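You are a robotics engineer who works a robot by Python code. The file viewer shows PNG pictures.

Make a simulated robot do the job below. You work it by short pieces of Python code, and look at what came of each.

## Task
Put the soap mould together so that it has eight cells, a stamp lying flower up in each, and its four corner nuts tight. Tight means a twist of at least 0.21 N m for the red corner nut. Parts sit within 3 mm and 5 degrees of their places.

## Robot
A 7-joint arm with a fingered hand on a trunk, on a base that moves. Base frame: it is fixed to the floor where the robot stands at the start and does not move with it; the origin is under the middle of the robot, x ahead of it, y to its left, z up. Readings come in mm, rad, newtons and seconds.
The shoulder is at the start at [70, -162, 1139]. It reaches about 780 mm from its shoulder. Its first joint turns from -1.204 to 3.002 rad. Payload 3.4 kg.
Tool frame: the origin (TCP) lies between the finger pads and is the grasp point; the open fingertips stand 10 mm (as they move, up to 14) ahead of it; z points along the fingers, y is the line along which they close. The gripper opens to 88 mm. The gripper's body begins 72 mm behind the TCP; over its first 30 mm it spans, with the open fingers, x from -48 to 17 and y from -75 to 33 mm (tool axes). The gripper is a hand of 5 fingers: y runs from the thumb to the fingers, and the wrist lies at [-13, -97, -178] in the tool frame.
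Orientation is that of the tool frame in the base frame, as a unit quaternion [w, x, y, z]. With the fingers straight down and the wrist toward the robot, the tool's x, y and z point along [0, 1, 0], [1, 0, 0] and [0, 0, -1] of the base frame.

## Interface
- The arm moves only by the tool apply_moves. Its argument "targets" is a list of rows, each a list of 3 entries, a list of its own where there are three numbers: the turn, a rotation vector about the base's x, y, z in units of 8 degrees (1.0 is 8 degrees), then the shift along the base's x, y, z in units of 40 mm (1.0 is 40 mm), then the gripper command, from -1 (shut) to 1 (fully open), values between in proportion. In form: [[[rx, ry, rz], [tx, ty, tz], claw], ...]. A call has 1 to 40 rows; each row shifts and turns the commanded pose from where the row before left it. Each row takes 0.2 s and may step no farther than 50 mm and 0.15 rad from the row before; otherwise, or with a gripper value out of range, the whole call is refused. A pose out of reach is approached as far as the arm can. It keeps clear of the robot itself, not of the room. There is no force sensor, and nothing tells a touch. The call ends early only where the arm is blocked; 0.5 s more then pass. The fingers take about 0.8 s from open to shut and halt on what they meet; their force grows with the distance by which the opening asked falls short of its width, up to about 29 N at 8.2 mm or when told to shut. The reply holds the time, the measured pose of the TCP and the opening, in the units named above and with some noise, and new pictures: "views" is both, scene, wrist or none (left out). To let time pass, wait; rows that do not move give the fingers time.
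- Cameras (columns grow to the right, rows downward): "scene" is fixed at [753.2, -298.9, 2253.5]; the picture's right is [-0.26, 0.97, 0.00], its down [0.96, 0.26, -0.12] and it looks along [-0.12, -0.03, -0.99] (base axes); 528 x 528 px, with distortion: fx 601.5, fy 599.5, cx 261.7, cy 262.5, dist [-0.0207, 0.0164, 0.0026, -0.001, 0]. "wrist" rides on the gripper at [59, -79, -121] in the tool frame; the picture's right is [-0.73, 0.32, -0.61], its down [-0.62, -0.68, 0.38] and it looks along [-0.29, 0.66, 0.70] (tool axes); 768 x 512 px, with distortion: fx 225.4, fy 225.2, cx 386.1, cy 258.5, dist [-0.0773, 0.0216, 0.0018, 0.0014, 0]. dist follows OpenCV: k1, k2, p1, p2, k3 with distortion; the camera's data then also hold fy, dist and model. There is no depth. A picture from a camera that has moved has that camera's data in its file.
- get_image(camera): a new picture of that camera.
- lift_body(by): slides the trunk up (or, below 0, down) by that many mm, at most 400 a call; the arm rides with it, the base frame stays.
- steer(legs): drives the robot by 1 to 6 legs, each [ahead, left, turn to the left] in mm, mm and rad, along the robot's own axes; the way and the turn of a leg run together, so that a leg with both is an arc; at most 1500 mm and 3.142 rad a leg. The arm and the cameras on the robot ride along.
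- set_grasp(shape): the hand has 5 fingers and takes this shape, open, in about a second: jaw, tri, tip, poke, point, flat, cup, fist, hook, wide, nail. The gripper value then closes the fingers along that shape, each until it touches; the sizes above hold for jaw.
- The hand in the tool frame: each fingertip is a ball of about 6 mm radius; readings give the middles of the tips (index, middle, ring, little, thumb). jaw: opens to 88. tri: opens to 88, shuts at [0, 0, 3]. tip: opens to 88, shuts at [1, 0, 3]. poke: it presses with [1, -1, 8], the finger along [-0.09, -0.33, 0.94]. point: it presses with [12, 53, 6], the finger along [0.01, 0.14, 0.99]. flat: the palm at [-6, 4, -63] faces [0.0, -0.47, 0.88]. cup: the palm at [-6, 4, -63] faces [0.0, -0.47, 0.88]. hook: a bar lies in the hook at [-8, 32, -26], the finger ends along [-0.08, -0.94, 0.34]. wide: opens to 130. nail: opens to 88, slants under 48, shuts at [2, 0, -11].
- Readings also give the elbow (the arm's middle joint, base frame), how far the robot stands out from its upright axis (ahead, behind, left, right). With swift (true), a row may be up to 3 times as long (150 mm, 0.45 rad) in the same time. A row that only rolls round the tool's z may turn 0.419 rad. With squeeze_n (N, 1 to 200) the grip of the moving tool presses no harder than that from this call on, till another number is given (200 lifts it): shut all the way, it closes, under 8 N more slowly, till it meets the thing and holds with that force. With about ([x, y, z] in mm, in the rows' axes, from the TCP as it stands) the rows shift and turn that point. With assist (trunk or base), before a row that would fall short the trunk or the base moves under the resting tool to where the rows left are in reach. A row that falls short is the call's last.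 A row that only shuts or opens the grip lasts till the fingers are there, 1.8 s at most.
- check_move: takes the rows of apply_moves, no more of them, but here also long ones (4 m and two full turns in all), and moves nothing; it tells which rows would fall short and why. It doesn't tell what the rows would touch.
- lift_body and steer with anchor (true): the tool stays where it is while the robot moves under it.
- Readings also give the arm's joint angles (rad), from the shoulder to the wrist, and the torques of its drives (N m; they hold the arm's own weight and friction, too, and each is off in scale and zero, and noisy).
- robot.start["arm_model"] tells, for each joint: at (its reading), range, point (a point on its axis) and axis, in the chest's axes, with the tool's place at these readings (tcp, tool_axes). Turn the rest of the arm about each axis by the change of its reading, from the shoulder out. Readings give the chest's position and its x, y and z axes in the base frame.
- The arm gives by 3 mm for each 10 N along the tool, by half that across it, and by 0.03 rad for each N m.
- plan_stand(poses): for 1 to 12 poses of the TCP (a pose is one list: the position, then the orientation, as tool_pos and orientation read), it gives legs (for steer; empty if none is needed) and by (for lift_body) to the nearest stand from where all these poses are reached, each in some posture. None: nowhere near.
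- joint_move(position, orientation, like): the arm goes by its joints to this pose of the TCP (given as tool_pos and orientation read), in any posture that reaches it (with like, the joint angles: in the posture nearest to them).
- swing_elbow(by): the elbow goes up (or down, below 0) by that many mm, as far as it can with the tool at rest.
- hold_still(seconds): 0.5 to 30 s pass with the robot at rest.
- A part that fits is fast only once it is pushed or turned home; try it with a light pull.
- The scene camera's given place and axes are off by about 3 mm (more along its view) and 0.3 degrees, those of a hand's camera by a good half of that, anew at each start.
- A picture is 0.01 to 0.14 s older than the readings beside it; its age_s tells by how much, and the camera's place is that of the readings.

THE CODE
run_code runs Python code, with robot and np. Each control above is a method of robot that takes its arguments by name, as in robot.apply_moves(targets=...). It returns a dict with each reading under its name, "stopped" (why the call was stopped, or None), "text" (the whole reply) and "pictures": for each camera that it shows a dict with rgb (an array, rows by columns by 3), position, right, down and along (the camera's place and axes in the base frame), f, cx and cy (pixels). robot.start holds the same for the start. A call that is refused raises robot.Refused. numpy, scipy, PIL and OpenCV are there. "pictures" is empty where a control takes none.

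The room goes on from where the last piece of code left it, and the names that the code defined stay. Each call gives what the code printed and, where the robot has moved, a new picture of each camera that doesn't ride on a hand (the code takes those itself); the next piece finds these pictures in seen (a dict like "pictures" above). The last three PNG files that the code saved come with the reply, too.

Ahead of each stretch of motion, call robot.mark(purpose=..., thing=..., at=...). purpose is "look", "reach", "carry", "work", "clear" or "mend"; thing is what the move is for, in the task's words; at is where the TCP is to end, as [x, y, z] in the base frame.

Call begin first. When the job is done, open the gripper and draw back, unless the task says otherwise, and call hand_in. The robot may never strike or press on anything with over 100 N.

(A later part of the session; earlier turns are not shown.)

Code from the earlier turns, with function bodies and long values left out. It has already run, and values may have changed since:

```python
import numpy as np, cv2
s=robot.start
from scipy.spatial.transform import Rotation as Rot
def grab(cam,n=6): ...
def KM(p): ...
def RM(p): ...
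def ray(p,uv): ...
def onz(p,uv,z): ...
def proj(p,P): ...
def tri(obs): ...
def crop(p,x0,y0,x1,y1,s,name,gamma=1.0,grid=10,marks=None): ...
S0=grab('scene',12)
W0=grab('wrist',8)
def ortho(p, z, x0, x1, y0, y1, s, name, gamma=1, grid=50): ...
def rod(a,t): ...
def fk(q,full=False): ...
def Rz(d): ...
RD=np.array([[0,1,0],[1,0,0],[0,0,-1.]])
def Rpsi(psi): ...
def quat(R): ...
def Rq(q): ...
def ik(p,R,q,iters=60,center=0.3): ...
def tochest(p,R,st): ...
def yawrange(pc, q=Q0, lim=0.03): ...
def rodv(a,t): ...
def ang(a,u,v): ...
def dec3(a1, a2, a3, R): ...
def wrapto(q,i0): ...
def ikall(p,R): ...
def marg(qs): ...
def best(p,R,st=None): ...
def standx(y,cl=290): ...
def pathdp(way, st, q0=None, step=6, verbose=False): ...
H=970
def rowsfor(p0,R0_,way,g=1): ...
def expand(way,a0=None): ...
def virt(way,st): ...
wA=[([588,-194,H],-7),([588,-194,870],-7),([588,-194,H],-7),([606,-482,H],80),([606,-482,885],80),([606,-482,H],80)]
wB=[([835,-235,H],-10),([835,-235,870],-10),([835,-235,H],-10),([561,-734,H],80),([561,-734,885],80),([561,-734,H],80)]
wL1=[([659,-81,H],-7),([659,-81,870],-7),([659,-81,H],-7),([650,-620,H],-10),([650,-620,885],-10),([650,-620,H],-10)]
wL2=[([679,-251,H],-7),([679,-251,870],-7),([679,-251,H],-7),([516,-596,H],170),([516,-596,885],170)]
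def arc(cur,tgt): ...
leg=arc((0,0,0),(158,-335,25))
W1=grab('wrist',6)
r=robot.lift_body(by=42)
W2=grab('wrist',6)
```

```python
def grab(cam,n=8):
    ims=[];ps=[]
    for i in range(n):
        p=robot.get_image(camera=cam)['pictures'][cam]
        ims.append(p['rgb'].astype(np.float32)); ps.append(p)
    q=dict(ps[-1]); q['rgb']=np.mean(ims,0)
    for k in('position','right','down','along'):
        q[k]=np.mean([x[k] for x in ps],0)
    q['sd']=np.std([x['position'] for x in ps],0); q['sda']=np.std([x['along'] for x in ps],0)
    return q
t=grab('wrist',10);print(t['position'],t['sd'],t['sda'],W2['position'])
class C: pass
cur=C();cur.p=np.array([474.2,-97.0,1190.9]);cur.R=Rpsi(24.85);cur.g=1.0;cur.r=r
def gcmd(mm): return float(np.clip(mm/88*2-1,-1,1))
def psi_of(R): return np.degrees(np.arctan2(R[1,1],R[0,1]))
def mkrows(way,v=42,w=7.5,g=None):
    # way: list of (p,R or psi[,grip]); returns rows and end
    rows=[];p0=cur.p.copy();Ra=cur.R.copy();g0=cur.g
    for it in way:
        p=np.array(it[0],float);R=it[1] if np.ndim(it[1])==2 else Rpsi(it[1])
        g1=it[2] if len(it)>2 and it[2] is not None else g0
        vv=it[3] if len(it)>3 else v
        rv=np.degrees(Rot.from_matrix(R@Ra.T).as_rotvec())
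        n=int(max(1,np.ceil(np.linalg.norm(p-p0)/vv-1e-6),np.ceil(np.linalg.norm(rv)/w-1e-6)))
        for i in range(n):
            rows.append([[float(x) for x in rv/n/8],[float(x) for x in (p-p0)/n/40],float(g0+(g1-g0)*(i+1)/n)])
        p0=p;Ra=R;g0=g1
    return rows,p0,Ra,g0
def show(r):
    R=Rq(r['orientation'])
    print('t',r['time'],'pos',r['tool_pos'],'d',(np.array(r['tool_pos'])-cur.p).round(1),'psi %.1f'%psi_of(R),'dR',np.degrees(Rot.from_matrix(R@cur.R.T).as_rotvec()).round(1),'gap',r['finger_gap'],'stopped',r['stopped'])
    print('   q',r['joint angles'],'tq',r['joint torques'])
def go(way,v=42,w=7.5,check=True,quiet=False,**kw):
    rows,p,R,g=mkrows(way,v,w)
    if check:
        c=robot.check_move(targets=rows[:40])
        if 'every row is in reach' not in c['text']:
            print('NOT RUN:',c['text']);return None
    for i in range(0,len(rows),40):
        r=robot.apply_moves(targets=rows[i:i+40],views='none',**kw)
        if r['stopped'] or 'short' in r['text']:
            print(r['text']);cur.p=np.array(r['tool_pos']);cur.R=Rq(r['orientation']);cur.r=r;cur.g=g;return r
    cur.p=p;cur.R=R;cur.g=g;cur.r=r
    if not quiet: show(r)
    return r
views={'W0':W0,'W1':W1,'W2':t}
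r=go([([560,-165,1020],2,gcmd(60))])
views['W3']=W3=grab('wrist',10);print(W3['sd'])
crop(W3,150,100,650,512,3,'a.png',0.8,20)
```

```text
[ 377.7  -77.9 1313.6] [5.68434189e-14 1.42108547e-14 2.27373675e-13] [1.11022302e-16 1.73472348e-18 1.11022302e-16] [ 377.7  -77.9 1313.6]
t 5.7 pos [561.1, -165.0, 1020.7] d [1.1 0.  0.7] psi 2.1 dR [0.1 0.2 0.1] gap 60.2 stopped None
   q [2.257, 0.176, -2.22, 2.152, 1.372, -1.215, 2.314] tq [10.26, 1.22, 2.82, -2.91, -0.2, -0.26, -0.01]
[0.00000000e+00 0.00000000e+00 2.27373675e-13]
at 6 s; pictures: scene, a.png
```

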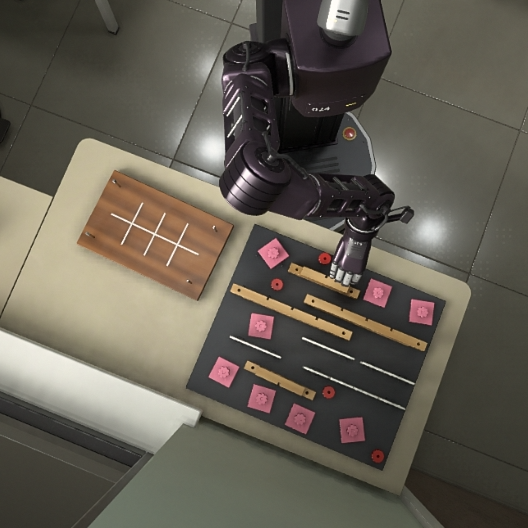

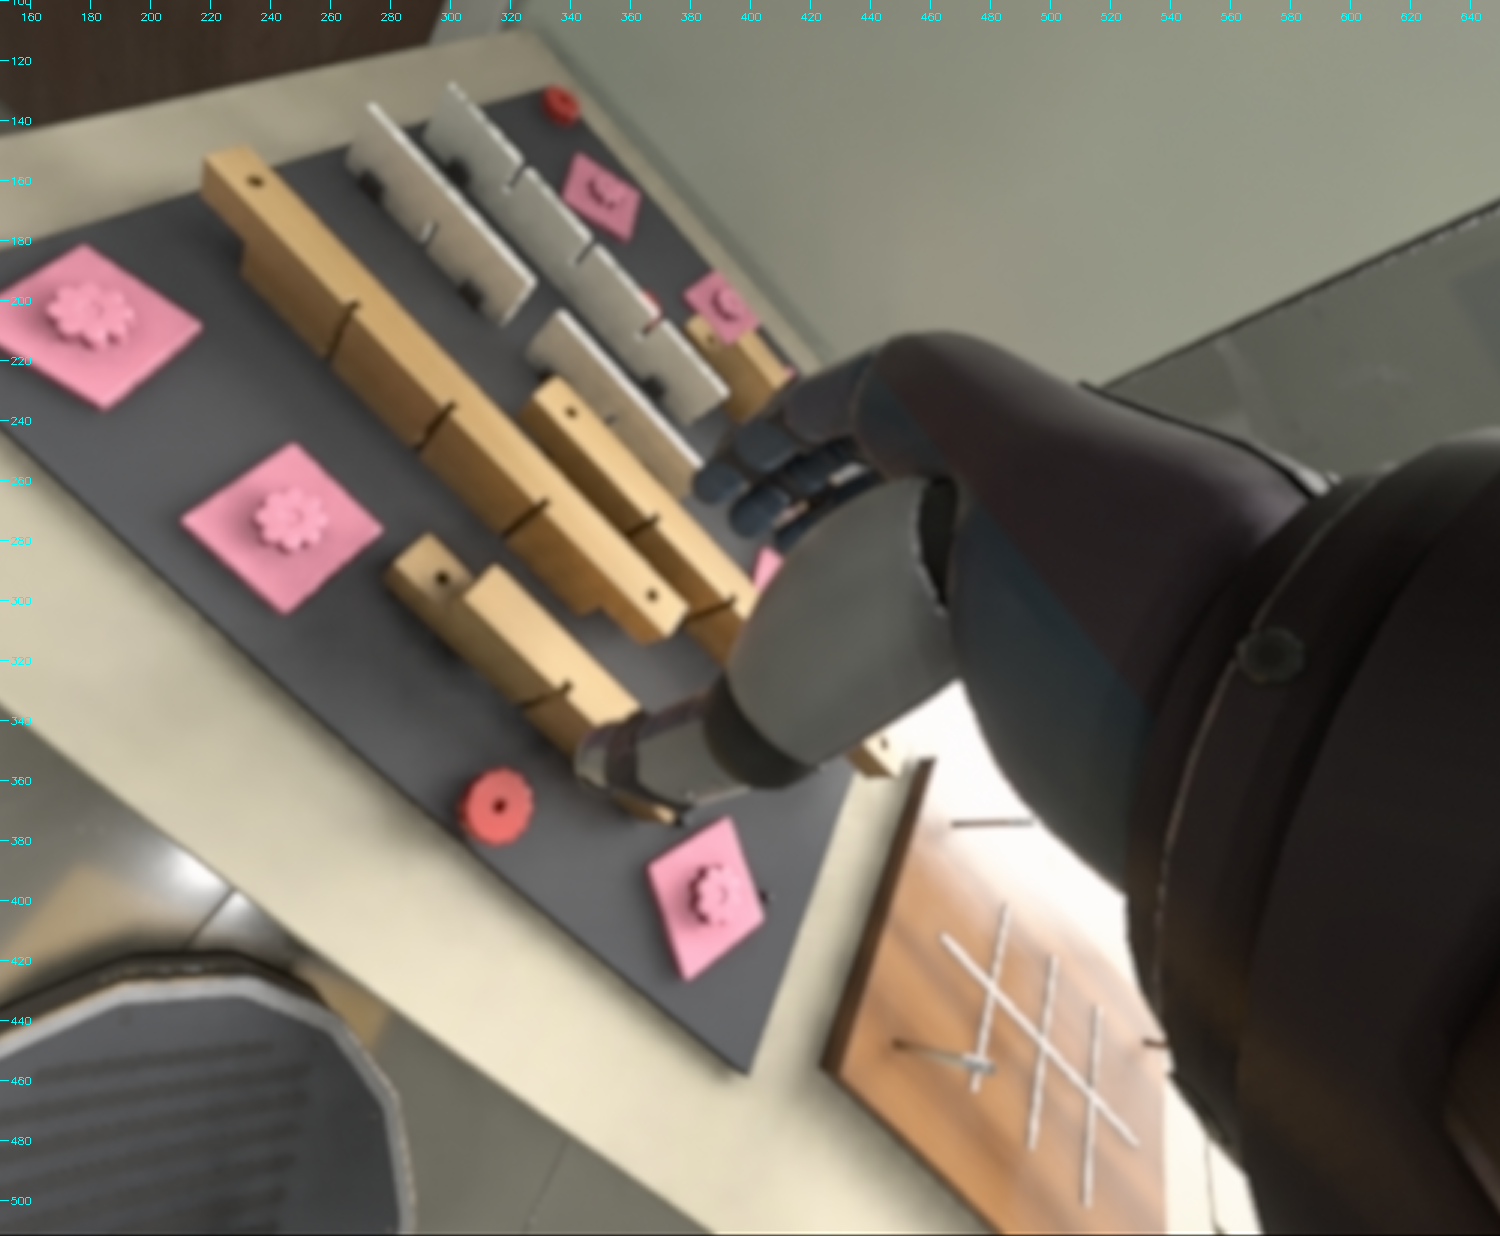

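```python
src=r'''
import numpy as np, cv2
from scipy.spatial.transform import Rotation as Rot
from scipy.optimize import least_squares
from scipy.ndimage import gaussian_filter1d
from PIL import Image
def rv2R(v): return cv2.Rodrigues(np.asarray(v,float))[0]
def poseRT(v):
    # x,y,z,yaw,roll(about local x),pitch(about local y) in deg
    a=np.radians(v[3:6]);return rv2R([0,0,a[0]])@rv2R([a[1],a[2],0]),np.array(v[:3],float)
def RTpose(R,t):
    yaw=np.arctan2(R[1,0]-R[0,1],R[0,0]+R[1,1]);v=Rot.from_matrix(rv2R([0,0,-yaw])@R).as_rotvec()
    return np.r_[t,np.degrees([yaw,v[0],v[1]])]
def prism(prof,t,skip=()):
    E=[];n=len(prof)
    for i in range(n):
        a=prof[i];b=prof[(i+1)%n]
        for y in(-t/2,t/2): E.append(('e',(a[0],y,a[1]),(b[0],y,b[1]),0))
        E.append(('e',(a[0],-t/2,a[1]),(a[0],t/2,a[1]),0))
    return E
def shape(kind,D):
    # returns boxes, features. feature: (type,p0,p1,width)
    if kind in('short','long'):
        t=D['t'];h=D['h'];m=D['lap']
        if kind=='short':
            L=D['Ls']/2;a=D['as'];hx=D['sy']/2;gx=[0]
            prof=[(-L,0),(L,0),(L,m),(a,m),(a,h),(-a,h),(-a,m),(-L,m)];hz=m
            B=[(-L,L,-t/2,t/2,0,m),(-a,a,-t/2,t/2,0,h)]
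        else:
            L=D['Ll']/2;a=D['al'];hx=D['sx']/2;gx=[-D['pitch'],0,D['pitch']]
            prof=[(-a,0),(a,0),(a,m),(L,m),(L,h),(-L,h),(-L,m),(-a,m)];hz=h
            B=[(-L,L,-t/2,t/2,m,h),(-a,a,-t/2,t/2,0,h)]
        F=prism(prof,t)
        F+=[('h',(sx*hx,0,hz),None,3.5) for sx in(-1,1)]
        F+=[('d',(x,-t/2,3),(x,-t/2,h-4),5) for x in gx]
        return B,F
    if kind in('div','ldiv'):
        L=(D['Ld'] if kind=='div' else D['LD'])/2;t=D['td'];h=D['hd']
        F=[('b',(-L+2,0,h),(L-2,0,h),t)]
        for y in(-t/2,t/2):
            F+=[('e',(-L,y,0),(L,y,0),0),('e',(-L,y,h),(L,y,h),0),('e',(-L,y,0),(-L,y,h),0),('e',(L,y,0),(L,y,h),0)]
        F+=[('p',(-L,0,h),(-L+1,0,h),0),('p',(L,0,h),(L-1,0,h),0)]
        return [(-L,L,-t/2,t/2,0,h)],F
    if kind=='stamp':
        a=D['a']/2;h=D['ha'];r=D['rf']
        return [(-a,a,-a,a,0,h),(-r,r,-r,r,0,D['hf'])],prism([(-a,0),(a,0),(a,h),(-a,h)],2*a)
    if kind=='nut':
        r=D['rn'];h=D['hn']
        return [(-r*.85,r*.85,-r*.85,r*.85,0,h)],[('h',(0,0,h),None,3.5),('c',(0,0,h),None,r),('c',(0,0,0),None,r)]
    if kind=='board':
        a=D['bx']/2;b=D['by']/2;h=D['bh'];p=D['pitch']
        F=prism([(-a,-h),(a,-h),(a,0),(-a,0)],2*b);B=[(-a,a,-b,b,-h,0)]
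        F+=[('b',(-112,0,0.1),(112,0,0.1),3)]+[('b',(x,-52,0.1),(x,52,0.1),3) for x in(-p,0,p)]
        for sx in(-1,1):
            for sy in(-1,1):
                x=sx*D['sx']/2;y=sy*D['sy']/2
                F+=[('s',(x,y,4),(x,y,D['hs']-4),D['ds'])]
        return B,F
    if kind=='mat':
        a=D['mx']/2;b=D['my']/2
        return [],[('e',(-a,-b,0),(a,-b,0),0),('e',(a,-b,0),(a,b,0),0),('e',(a,b,0),(-a,b,0),0),('e',(-a,b,0),(-a,-b,0),0)]
def pj(cam,Rc,pc,P):
    c=(P-pc)@Rc.T;z=np.maximum(c[:,2],1e-3)
    x=c[:,0]/z;y=c[:,1]/z;k1,k2,p1,p2,k3=cam['dist']
    r2=x*x+y*y; f=1+k1*r2+k2*r2*r2
    return np.c_[(x*f+2*p1*x*y+p2*(r2+2*x*x))*cam['f']+cam['cx'],(y*f+p1*(r2+2*y*y)+2*p2*x*y)*cam['fy']+cam['cy']]
def blocked(P,pc,boxes,eps=0.15):
    out=np.zeros(len(P),bool)
    for R,t,b in boxes:
        o=(P-t)@R;d=(pc-P)@R;d=np.where(np.abs(d)<1e-9,1e-9,d)
        lo=np.array(b[0::2])+eps;hi=np.array(b[1::2])-eps
        t0=(lo-o)/d;t1=(hi-o)/d
        a=np.minimum(t0,t1).max(1);z=np.maximum(t0,t1).min(1)
        out|=(a<z)&(z>0)&(a<1)
    return out
def featpts(F,idx,tt):
    # local points for samples (feature index, parameter)
    P0=np.array([f[1] for f in F],float);P1=np.array([f[2] if f[2] is not None else f[1] for f in F],float)
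    Wd=np.array([f[3] if f[0]=='c' else 0 for f in F],float)
    P=P0[idx]+(P1-P0)[idx]*tt[:,None]
    P[:,0]+=Wd[idx]*np.cos(2*np.pi*tt);P[:,1]+=Wd[idx]*np.sin(2*np.pi*tt)
    return P
def samp(im,uv):
    sh=uv.shape[:-1];u=uv.reshape(-1,2).astype(np.float32)
    from scipy.ndimage import map_coordinates
    return np.stack([map_coordinates(im[...,c],[u[:,1],u[:,0]],order=3,prefilter=False,mode='nearest') for c in range(3)],-1).reshape(sh+(3,))
'''
open('vis.py','w').write(src);exec(src)
for k,v in views.items(): print(k,v['position'])
print(cur.R.T@(W3['position']-np.array(r['tool_pos'])))
print((RM(W3)@cur.R).round(4)); print((RM(W0)@Rq(s['orientation'])).round(4))
obs={'A2':[(S0,(350.8,291)),(W3,(297,292.7)),(W2,(333,324))],
'L1b':[(S0,(417.8,343.5)),(W3,(235,160)),(W2,(324.5,240))],
'L1a':[(S0,(312.5,300.6)),(W3,(367,298.2))],
'L2b':[(S0,(343,332.6)),(W3,(340,237.3)),(W2,(368,298))],
'nut':[(S0,(324.4,258)),(W3,(316.2,368.3)),(W2,(328,374))],
'mat':[(S0,(254.2,223.5)),(W3,(399,458)),(W2,(358,464))],
'bc':[(S0,(233,225)),(W3,(429.5,457))],
'x3':[(S0,(176.8,244.2)),(W3,(480,429)),(W2,(430,483))],
'stud':[(S0,(213.5,227)),(W3,(479.5,456)),(W2,(417,489.3))],
'D3':[(S0,(414.3,383.5)),(W3,(274,135))],'D3a':[(S0,(359.5,361.5)),(W3,(327.5,194))],
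'st':[(S0,(391.5,285.6)),(W3,(210,273.5))],
}
for k,o in obs.items():
    X,e=tri(o);X2,e2=tri(o[1:]) if len(o)>2 else (X*0,0);print(k,X.round(1),e,X2.round(1))
crop(W3,190,110,410,330,6,'a.png',0.8,10)
```

```text
W0 [ 308.2  138.8 1270.9]
W1 [ 376.6  -76.7 1270.2]
W2 [ 377.7  -77.9 1313.6]
W3 [ 479.  -110.6 1143.4]
[  57.23210967  -80.15145428 -122.7       ]
[[-0.7251  0.3259 -0.6066]
 [-0.6249 -0.6815  0.3808]
 [-0.2893  0.6552  0.6978]]
[[-0.7274  0.3227 -0.6057]
 [-0.6231 -0.6803  0.3859]
 [-0.2875  0.6581  0.6959]]
A2 [ 596.4 -130.2  868.4] [2.6, 2.6, 0.1] [ 597.1 -131.7  865.8]
L1b [676.9  40.8 883. ] [5.1, 4.3, 1.1] [687.2  43.8 869.3]
L1a [ 642.5 -210.   887. ] [1.3, 1.3] [ 0. -0.  0.]
L2b [ 694.9 -127.1  886.3] [2.9, 2.9, 0.7] [ 722.  -131.8  851.3]
nut [ 537.2 -205.1  860.2] [0.1, 0.8, 0.7] [ 538.3 -206.2  856.5]
mat [ 499.4 -384.8  838. ] [3.4, 1.9, 1.7] [ 500.8 -383.8  838. ]
bc [ 517.  -432.6  848.3] [2.4, 2.4] [ 0. -0.  0.]
x3 [ 596.4 -548.   850.1] [2.7, 2.0, 1.4] [ 600.1 -554.4  844.2]
stud [ 542.  -469.   905.8] [1.6, 1.5, 1.4] [ 544.2 -473.9  901.4]
D3 [765.8  54.3 878.3] [5.6, 5.6] [0. 0. 0.]
D3a [748.6 -71.7 879.8] [0.1, 0.1] [ 0. -0.  0.]
st [558.7 -40.7 850.5] [4.3, 4.3] [ 0. -0.  0.]
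at 6 s; pictures: a.png
```

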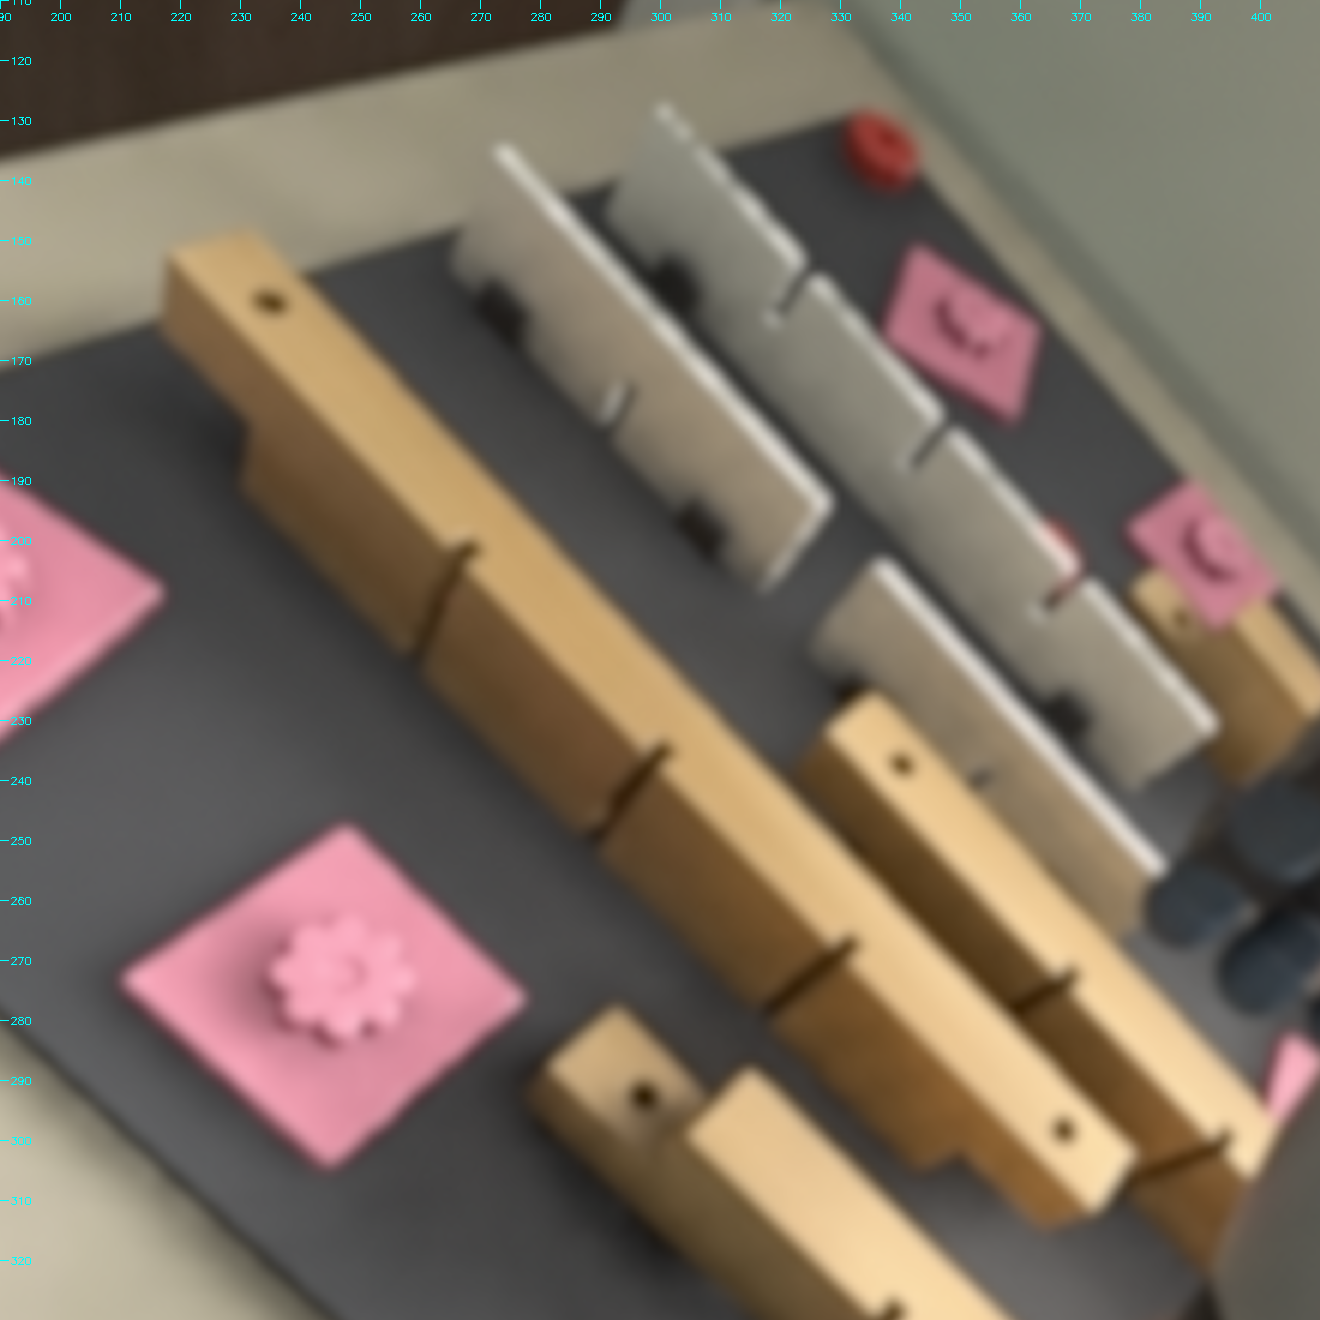

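```python
src2=r'''
from scipy.ndimage import spline_filter, gaussian_filter
def camof(name,M):
    v=views[name];Rc=RM(v);pc=np.array(v['position'],float)
    if v['f']>400: c=M['scene']
    else: c=M['hand']
    pc=pc+Rc.T@c[:3];Rc=rv2R(np.radians(c[3:6])).T@Rc
    if 'v_'+name in M:
        d=M['v_'+name]
        piv=np.array(v['position'])+RM(v).T@np.array([-5.,-28,150])
        dR=rv2R(np.radians(d[3:6]));pc=piv+dR@(pc-piv)+d[:3];Rc=Rc@dR.T
    k=M['Ks'] if v['f']>400 else M['Kw']
    cam={'f':v['f']*(1+k[0]/100),'fy':v['fy']*(1+k[0]/100),'cx':v['cx']+k[1],'cy':v['cy']+k[2],'dist':np.array(v['dist'])+np.array([k[3]/100,0,0,0,0])}
    return cam,Rc,pc
def asview(name,M):
    cam,Rc,pc=camof(name,M);q=dict(views[name]);q.update(cam);q['position']=pc;q['right'],q['down'],q['along']=Rc;return q
def dims(M): return {k[2:]:v[0] for k,v in M.items() if k.startswith('D_')}
def objRT(o,vn,M):
    # pose key of object o in view vn
    key=views[vn]['objs'][o]
    v=M[key].copy()
    if key.startswith('m_'): v[2]+=M['D_zm'][0]
    R,t=poseRT(v)
    if key.startswith('h_'):
        cam,Rc,pc=camof(views[vn].get('mate',vn),M);Rt=Rc.T@CT;pt=pc-Rt@PCT
        return Rt@RD@R,pt+Rt@RD@t
    if key.startswith('b_'):
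        Rb,tb=poseRT(M[views[vn]['objs']['board']]);return Rb@R,tb+Rb@t
    return R,t
def colok(kind,c):
    r,g,b=c[...,0],c[...,1],c[...,2]
    if kind in('short','long','board'): return (r>1.35*b)&(r>g*1.08)&(r>45)
    if kind=='stamp': return (r>1.2*g)&(b>g*0.95)&(r>70)
    if kind=='nut': return (r>1.5*g)&(r>60)
    if kind in('div','ldiv'): return (r>105)&(b>0.68*r)&(g>0.8*r)
    return r>-1
def prep(v):
    if 'sp' not in v:
        im=gaussian_filter(v['rgb'].astype(float),(0.6,0.6,0)) if v['f']<400 else gaussian_filter(v['rgb'].astype(float),(0.4,0.4,0))
        v['sp']=np.stack([spline_filter(im[...,c],3) for c in range(3)],-1)
    return v['sp']
def inmask(v,uv):
    H,W=v['rgb'].shape[:2]
    ok=(uv[:,0]>6)&(uv[:,0]<W-7)&(uv[:,1]>6)&(uv[:,1]<H-7)
    for poly in v.get('mask',[]):
        pl=np.array(poly,np.float32)
        ok&=np.array([cv2.pointPolygonTest(pl,(float(a),float(b)),False)<0 for a,b in uv],bool)
    return ok
def measure(vn,M,objs=None,rng=4.0,step=4.0):
    v=views[vn];D=dims(M);cam,Rc,pc=camof(vn,M);im=prep(v);sc=v['f']>400
    boxes=[];O={}
    for o in v['objs']:
        R,t=objRT(o,vn,M);B,F=shape(KIND[o],D);O[o]=(R,t,F);boxes+=[(R,t,b) for b in B]
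    S={};dense=[]
    for o,(R,t,F) in O.items():
        idx=[];tt=[]
        for i,f in enumerate(F):
            if f[0]=='h': idx.append([i]);tt.append([0.]);continue
            ee=featpts(F,np.full(9,i),np.linspace(0,1,9))@R.T+t
            if (((ee-pc)@Rc[2])<20).any(): continue
            L=np.linalg.norm(np.diff(pj(cam,Rc,pc,ee),axis=0),axis=1).sum()
            if L>3000: continue
            n=max(1,int(L));idx.append(np.full(n,i));tt.append((np.arange(n)+.5)/n)
        if not idx: continue
        idx=np.concatenate(idx).astype(int);tt=np.concatenate(tt)
        P=featpts(F,idx,tt)@R.T+t;P2=featpts(F,idx,tt+1e-3)@R.T+t
        uv=pj(cam,Rc,pc,P);tg=pj(cam,Rc,pc,P2)-uv;tg/=np.maximum(1e-12,np.linalg.norm(tg,axis=1,keepdims=True))
        ty=np.array([F[i][0] for i in idx])
        vis=~blocked(P,pc,boxes)
        cc=ty=='c'
        if cc.any():
            ctr=np.array([F[i][1] for i in idx[cc]])@R.T+t;fac=((P[cc]-ctr)*(pc-P[cc])).sum(1)
            top=np.array([F[i][1][2]>0 for i in idx[cc]]);vis[cc]&=np.where(top,(fac<0)|sc,(fac>0)&(not sc))
        vis&=((P-pc)@Rc[2])/np.linalg.norm(P-pc,axis=1)>0.42
        S[o]=(idx[vis],tt[vis],uv[vis],tg[vis],ty[vis],P[vis])
        e=vis&(ty!='h')&(ty!='p')&((ty!='b')|(KIND[o]=='board'));dense.append(np.c_[uv[e],tg[e],idx[e]+1000*list(O).index(o)])
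    dense=np.concatenate(dense)
    from scipy.spatial import cKDTree
    T=cKDTree(dense[:,:2]);out=[];sep=2.6 if sc else 3.6
    for o,(idx,tt,uv,tg,ty,P) in S.items():
        if objs is not None and o not in objs: continue
        F=O[o][2];k=KIND[o]
        sel=(np.arange(len(idx))%int(step if not sc else 2)==0)|(ty=='h')|(ty=='p')
        sel=np.where(sel)[0];sel=sel[inmask(v,uv[sel])] if len(sel) else sel
        for j in sel:
            f=F[idx[j]];px=cam['f']/((P[j]-pc)@Rc[2]);n=np.array([-tg[j,1],tg[j,0]])
            if f[0]=='h':
                rr=max(2.2,f[3]*px+0.8);g=np.arange(-rr-rng,rr+rng+.01,0.25);X,Y=np.meshgrid(g,g)
                I=samp(im,np.stack([X,Y],-1)+uv[j])[...,0]
                s1=max(0.5,1.4*px)/0.25;dog=gaussian_filter(I,s1*1.6)-gaussian_filter(I,s1);dog[np.hypot(X,Y)>rng]=-1e9
                a=np.unravel_index(dog.argmax(),dog.shape);c=np.array([X[a],Y[a]])
                if np.hypot(*c)>rng-0.3: continue
                for _ in range(3):
                    d=np.hypot(X-c[0],Y-c[1]);ring=(d>rr)&(d<rr+1)
                    A=np.c_[np.ones(ring.sum()),X[ring],Y[ring]];co=np.linalg.lstsq(A,I[ring],rcond=None)[0];bg=co[0]+co[1]*X+co[2]*Y
                    w=np.clip(1-I/np.maximum(bg,1)-0.12,0,None)*(d<rr)
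                    if w.sum()<=0: break
                    c=np.array([(w*X).sum(),(w*Y).sum()])/w.sum()
                if w.max()<0.2 or co[0]<70 or np.std(I[ring]-bg[ring])>0.13*co[0]: continue
                for nn in((1.,0),(0,1.)): out.append((o,idx[j],0.,*(uv[j]+c),*nn,2.5))
                continue
            if f[0]=='p':
                if not sc: continue
                n=tg[j];ts=np.array([0.])
            else: ts=np.array([-1.5,-.75,0,.75,1.5])*(0.6 if sc else 1)
            if f[0]=='b' and k!='board' and not sc: continue
            if f[0]=='e' and k in('div','ldiv') and sc: continue
            me=idx[j]+1000*list(O).index(o)
            if f[0] in'ec' or (f[0]=='b' and k=='board') or f[0] in 'sd':
                nb=[q for q in T.query_ball_point(uv[j],sep+(f[3]*px/2 if f[0] in 'bsd' else 0)) if dense[q,4]!=me]
                if f[0]=='s' and sc: continue
                if nb:
                    # a top edge of a divider keeps its outer side only
                    if not(k in('div','ldiv') and all(int(dense[q,4])//1000==me//1000 for q in nb) and f[1][2]>0 and f[2][2]>0): continue
                    if (np.array(f[1])[1]*(O[o][0][:,1]@(pc-P[j])))>0: continue
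            g=np.arange(-rng-4,rng+4.01,0.25)
            tv=np.array([n[1],-n[0]])
            pr=samp(im,uv[j]+g[None,:,None]*n+ts[:,None,None]*tv);I=pr.mean(0);inr=np.abs(g)<=rng
            if f[0] in'ecp':
                gr=np.linalg.norm(np.gradient(I,0.25,axis=0),axis=1);sc_=gr
            else:
                sg=max(0.5,f[3]*px*0.4)/0.25;L=I[:,2] if f[0]=='b' else I[:,0]
                sc_=gaussian_filter1d(L,sg,order=2,mode='nearest')*sg*sg*(-1 if f[0]=='b' else 1)*2
            pk=np.where(inr[1:-1]&(sc_[1:-1]>sc_[:-2])&(sc_[1:-1]>=sc_[2:]))[0]+1
            if not len(pk): continue
            a=pk[np.argmax(sc_[pk]*np.exp(-0.5*(g[pk]/(rng*0.6))**2))]
            if sc_[a]<(6 if f[0] in'ecp' else 7): continue
            if f[0] in 'ecp':
                lo=I[max(0,a-9)];hi=I[min(len(g)-1,a+9)]
                if not(colok(k,lo) or colok(k,hi)): continue
                if len(ts)>1:
                    gt=np.linalg.norm(pr[-1,a]-pr[0,a])/(ts[-1]-ts[0])
                    if gt>0.3*sc_[a]: continue
            elif f[0] in 'ds':
                if not(colok(k,I[max(0,a-14)]) or colok(k,I[min(len(g)-1,a+14)])): continue
            elif k=='board' and I[a,0]<110: continue
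            den=sc_[a-1]-2*sc_[a]+sc_[a+1];off=g[a]+0.25*0.5*(sc_[a-1]-sc_[a+1])/den
            w=min(1,sc_[a]/15)*({'d':0.0,'p':1.5,'c':0.5}.get(f[0],1))
            if w>0: out.append((o,idx[j],tt[j],*(uv[j]+off*n),*n,w))
    res={}
    for row in out: res.setdefault(row[0],[]).append(row[1:])
    v['dense']=dense
    return {o:np.array(a,float) for o,a in res.items()}
def resid_view(vn,M,meas,shp):
    cam,Rc,pc=camof(vn,M);out=[]
    for o,a in meas.items():
        R,t=objRT(o,vn,M);F=shp[KIND[o]]
        uv=pj(cam,Rc,pc,featpts(F,a[:,0].astype(int),a[:,1])@R.T+t)
        out.append(((uv-a[:,2:4])*a[:,4:6]).sum(1))
    return np.concatenate(out) if out else np.zeros(0)
def solve(M,meas,free,iters=4,c=0.5):
    # free: {key:(sigmas[,mean])}; sigma 0 = fixed
    keys=[(k,i) for k,v in free.items() for i,sg in enumerate(v[0]) if sg>0]
    sig=np.array([free[k][0][i] for k,i in keys],float);mu=np.array([free[k][1][i] for k,i in keys],float)
    wt=np.concatenate([a[:,6]*(1/0.35 if views[vn]['f']>400 else 1/0.7) for vn,m in meas.items() for a in m.values()])
    def shapes(M):
        D=dims(M);return {k:shape(k,D)[1] for k in set(KIND.values())}
    def allres(M,shp,base=None,key=None):
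        out={}
        for vn,m in meas.items():
            v=views[vn]
            if base is not None and ((key.startswith('v_') and key[2:] not in(vn,v.get('mate'))) or (key[:2] in('m_','h_','b_','w_') and key not in v['objs'].values())): out[vn]=base[vn]
            else: out[vn]=resid_view(vn,M,m,shp)
        return out
    for it in range(iters):
        shp=shapes(M);b=allres(M,shp);r0=np.concatenate(list(b.values()));J=np.zeros((len(r0),len(keys)))
        for j,(k,i) in enumerate(keys):
            M[k][i]+=0.01;J[:,j]=(np.concatenate(list(allres(M,shapes(M) if k.startswith('D_') else shp,b,k).values()))-r0)/0.01;M[k][i]-=0.01
        x=np.array([M[k][i] for k,i in keys]);dx=np.zeros(len(x))
        for _ in range(8):
            r=r0+J@dx;w=wt**2/(1+(r/c)**2)
            A=J.T@(J*w[:,None])+np.diag(1/sig**2);dx=-np.linalg.solve(A,J.T@(w*r0)+(x-mu)/sig**2)
        for j,(k,i) in enumerate(keys): M[k][i]+=dx[j]
        if np.abs(dx).max()<0.05: break
    sd=np.sqrt(np.diag(np.linalg.inv(A)));SD={}
    for j,(k,i) in enumerate(keys): SD.setdefault(k,np.zeros(len(M[k])))[i]=sd[j]
    b=allres(M,shapes(M))
    return SD,{vn:(len(r),round(float(np.median(np.abs(r))*1.48),2)) for vn,r in b.items() if len(r)}
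def overlay(vn,M,box,s,name,meas=None,gamma=0.8):
    v=views[vn]
    m=measure(vn,M,objs=[] if meas is None else None,rng=2.0)
    o=crop(v,*box,s,None,gamma,20 if s<5 else 10)
    for x,y in v['dense'][::2,:2]:
        cv2.circle(o,(int(round((x-box[0])*s)),int(round((y-box[1])*s))),1,(0,255,0),-1)
    cam,Rc,pc=camof(vn,M);D=dims(M)
    for ob in v['objs']:
        R,t=objRT(ob,vn,M)
        for f in shape(KIND[ob],D)[1]:
            if f[0] in 'hs':
                P=np.array(f[1] if f[0]=='h' else (f[1][0],f[1][1],D['hs']))@R.T+t
                if (P-pc)@Rc[2]>0.42*np.linalg.norm(P-pc):
                    x,y=pj(cam,Rc,pc,P[None])[0];cv2.drawMarker(o,(int(round((x-box[0])*s)),int(round((y-box[1])*s))),(0,255,255),cv2.MARKER_CROSS,9,1)
    for a in m.values():
        for x,y in a[:,2:4]: cv2.circle(o,(int(round((x-box[0])*s)),int(round((y-box[1])*s))),1,(255,0,0),-1)
    if name: Image.fromarray(o).save(name)
    return o
'''
open('vis2.py','w').write(src2);exec(src2)
CT=(RM(W3)@Rpsi(2.1)+RM(W0)@Rq(s['orientation'])+RM(W2)@Rq([-0.001,0.538,0.843,0.0]))/3
u_,_,vt_=np.linalg.svd(CT);CT=u_@vt_;PCT=np.array([58.6,-79.3,-121.5]);print(CT.round(4))
views['S0']=S0
D0=dict(t=20,h=42,lap=21,Ls=172,Ll=292,sx=256,sy=136,pitch=60,Ld=126,LD=246,td=3.5,hd=42,a=54,ha=4,rf=9,hf=14,rn=14,hn=14,bx=316,by=196,bh=12,hs=56,ds=4,mx=485,my=417,zm=842,al=118);D0['as']=58
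M={'D_'+k:np.array([float(v)]) for k,v in D0.items()}
M.update(scene=np.zeros(6),hand=np.zeros(6),Ks=np.zeros(4),Kw=np.zeros(4))
KIND={}
def addobj(n,kind,a,b,z,flip=False):
    P=onz(S0,a,z);Q=onz(S0,b,z);c=(P+Q)/2;yaw=np.degrees(np.arctan2(*(Q-P)[[1,0]]))+(45 if kind=='stamp' else 0)
    if kind=='nut': yaw=0
    KIND[n]=kind;M['m_'+n]=np.array([c[0],c[1],0,yaw,0,0]);print(n,M['m_'+n].round(1),np.linalg.norm(P-Q).round(1))
# local -y = groove side: groove toward robot => local x along -y base
addobj('A','short',(350.8,291),(296.3,269),863);addobj('B','short',(252.2,367),(306.4,392.2),863)
addobj('L1','long',(417.8,343.5),(312.5,300.6),884);addobj('L2','long',(343,332.6),(238.5,289.6),884)
addobj('D1','div',(280.5,357.2),(229.2,336),884);addobj('D2','div',(354.3,358.7),(301.5,337.3),884);addobj('D3','div',(414.3,383.5),(359.5,361.5),884)
addobj('LD','ldiv',(405,408.8),(302.2,366.4),884)
for i,(a,b) in enumerate([((257,250.6),(288.8,255)),((370.5,278),(384.3,307.3)),((410.8,298.3),(431.3,325)),((250.8,312.3),(270.3,338.8)),((218.3,356),(228.3,387.3)),((253,383.5),(269,412.8)),((293.3,402.7),(305.2,434)),((338.6,418.5),(364.8,440.3))]):
    addobj('S%d'%(i+1),'stamp',a,b,846)
for i,a in enumerate([(324.4,258),(276.6,283.8),(328.4,391.8),(377.5,455.7)]): addobj('N%d'%(i+1),'nut',a,a,856)
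addobj('mat','mat',(445.3,300.7),(185.5,387.2),842);M['m_mat'][3]=-97.2
KIND['board']='board';M['w_board']=np.array([583.8,-607.5,851,-100,0,0.])
OBJ={o:'m_'+o for o in KIND};OBJ['board']='w_board'
BODY=[(436,214),(470,205),(595,250),(768,200),(768,512),(560,512),(520,402),(466,335),(400,366),(388,320),(420,270),(440,255)]
for vn in views:
    views[vn]['objs']=dict(OBJ)
    if vn[0]=='W': M['v_'+vn]=np.zeros(6);views[vn]['mask']=[BODY]
overlay('W3',M,(130,100,560,512),3.4,'a.png')
overlay('S0',M,(60,150,460,490),4,'b.png')
```

```text
[[-0.7261  0.3237 -0.6066]
 [-0.6237 -0.6815  0.3829]
 [-0.2895  0.6563  0.6967]]
A [ 588.2 -194.5    0.   -97.2    0.     0. ] 136.1
B [ 835.3 -235.5    0.    80.3    0.     0. ] 135.5
L1 [659.2 -81.5   0.  -97.3   0.    0. ] 256.3
L2 [ 678.9 -251.     0.   -97.4    0.     0. ] 256.2
D1 [ 777.3 -308.5    0.   -97.3    0.     0. ] 125.1
D2 [ 737.8 -148.5    0.   -97.     0.     0. ] 127.9
D3 [756.4  -7.    0.  -96.8   0.    0. ] 131.5
LD [808.1 -71.6   0.  -97.3   0.    0. ] 247.1
S1 [ 554.5 -324.8    0.   142.     0.     0. ] 75.9
S2 [582.3 -63.7   0.   84.    0.    0. ] 75.6
S3 [599.1  45.6   0.   96.4   0.    0. ] 77.6
S4 [ 727.6 -308.6    0.    96.4    0.     0. ] 76.5
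S5 [ 852.1 -364.     0.    78.3    0.     0. ] 75.1
S6 [ 887.6 -264.5    0.    89.1    0.     0. ] 75.6
S7 [ 908.8 -168.3    0.    80.9    0.     0. ] 75.0
S8 [901.9 -46.4   0.  110.5   0.    0. ] 76.5
N1 [ 536.5 -204.8    0.     0.     0.     0. ] 0.0
N2 [ 624.4 -297.4    0.     0.     0.     0. ] 0.0
N3 [ 833.3 -119.8    0.     0.     0.     0. ] 0.0
N4 [942.   22.2   0.    0.    0.    0. ] 0.0
mat [ 734.  -171.4    0.   -56.8    0.     0. ] 639.4
at 6 s; pictures: a.png, b.png
```

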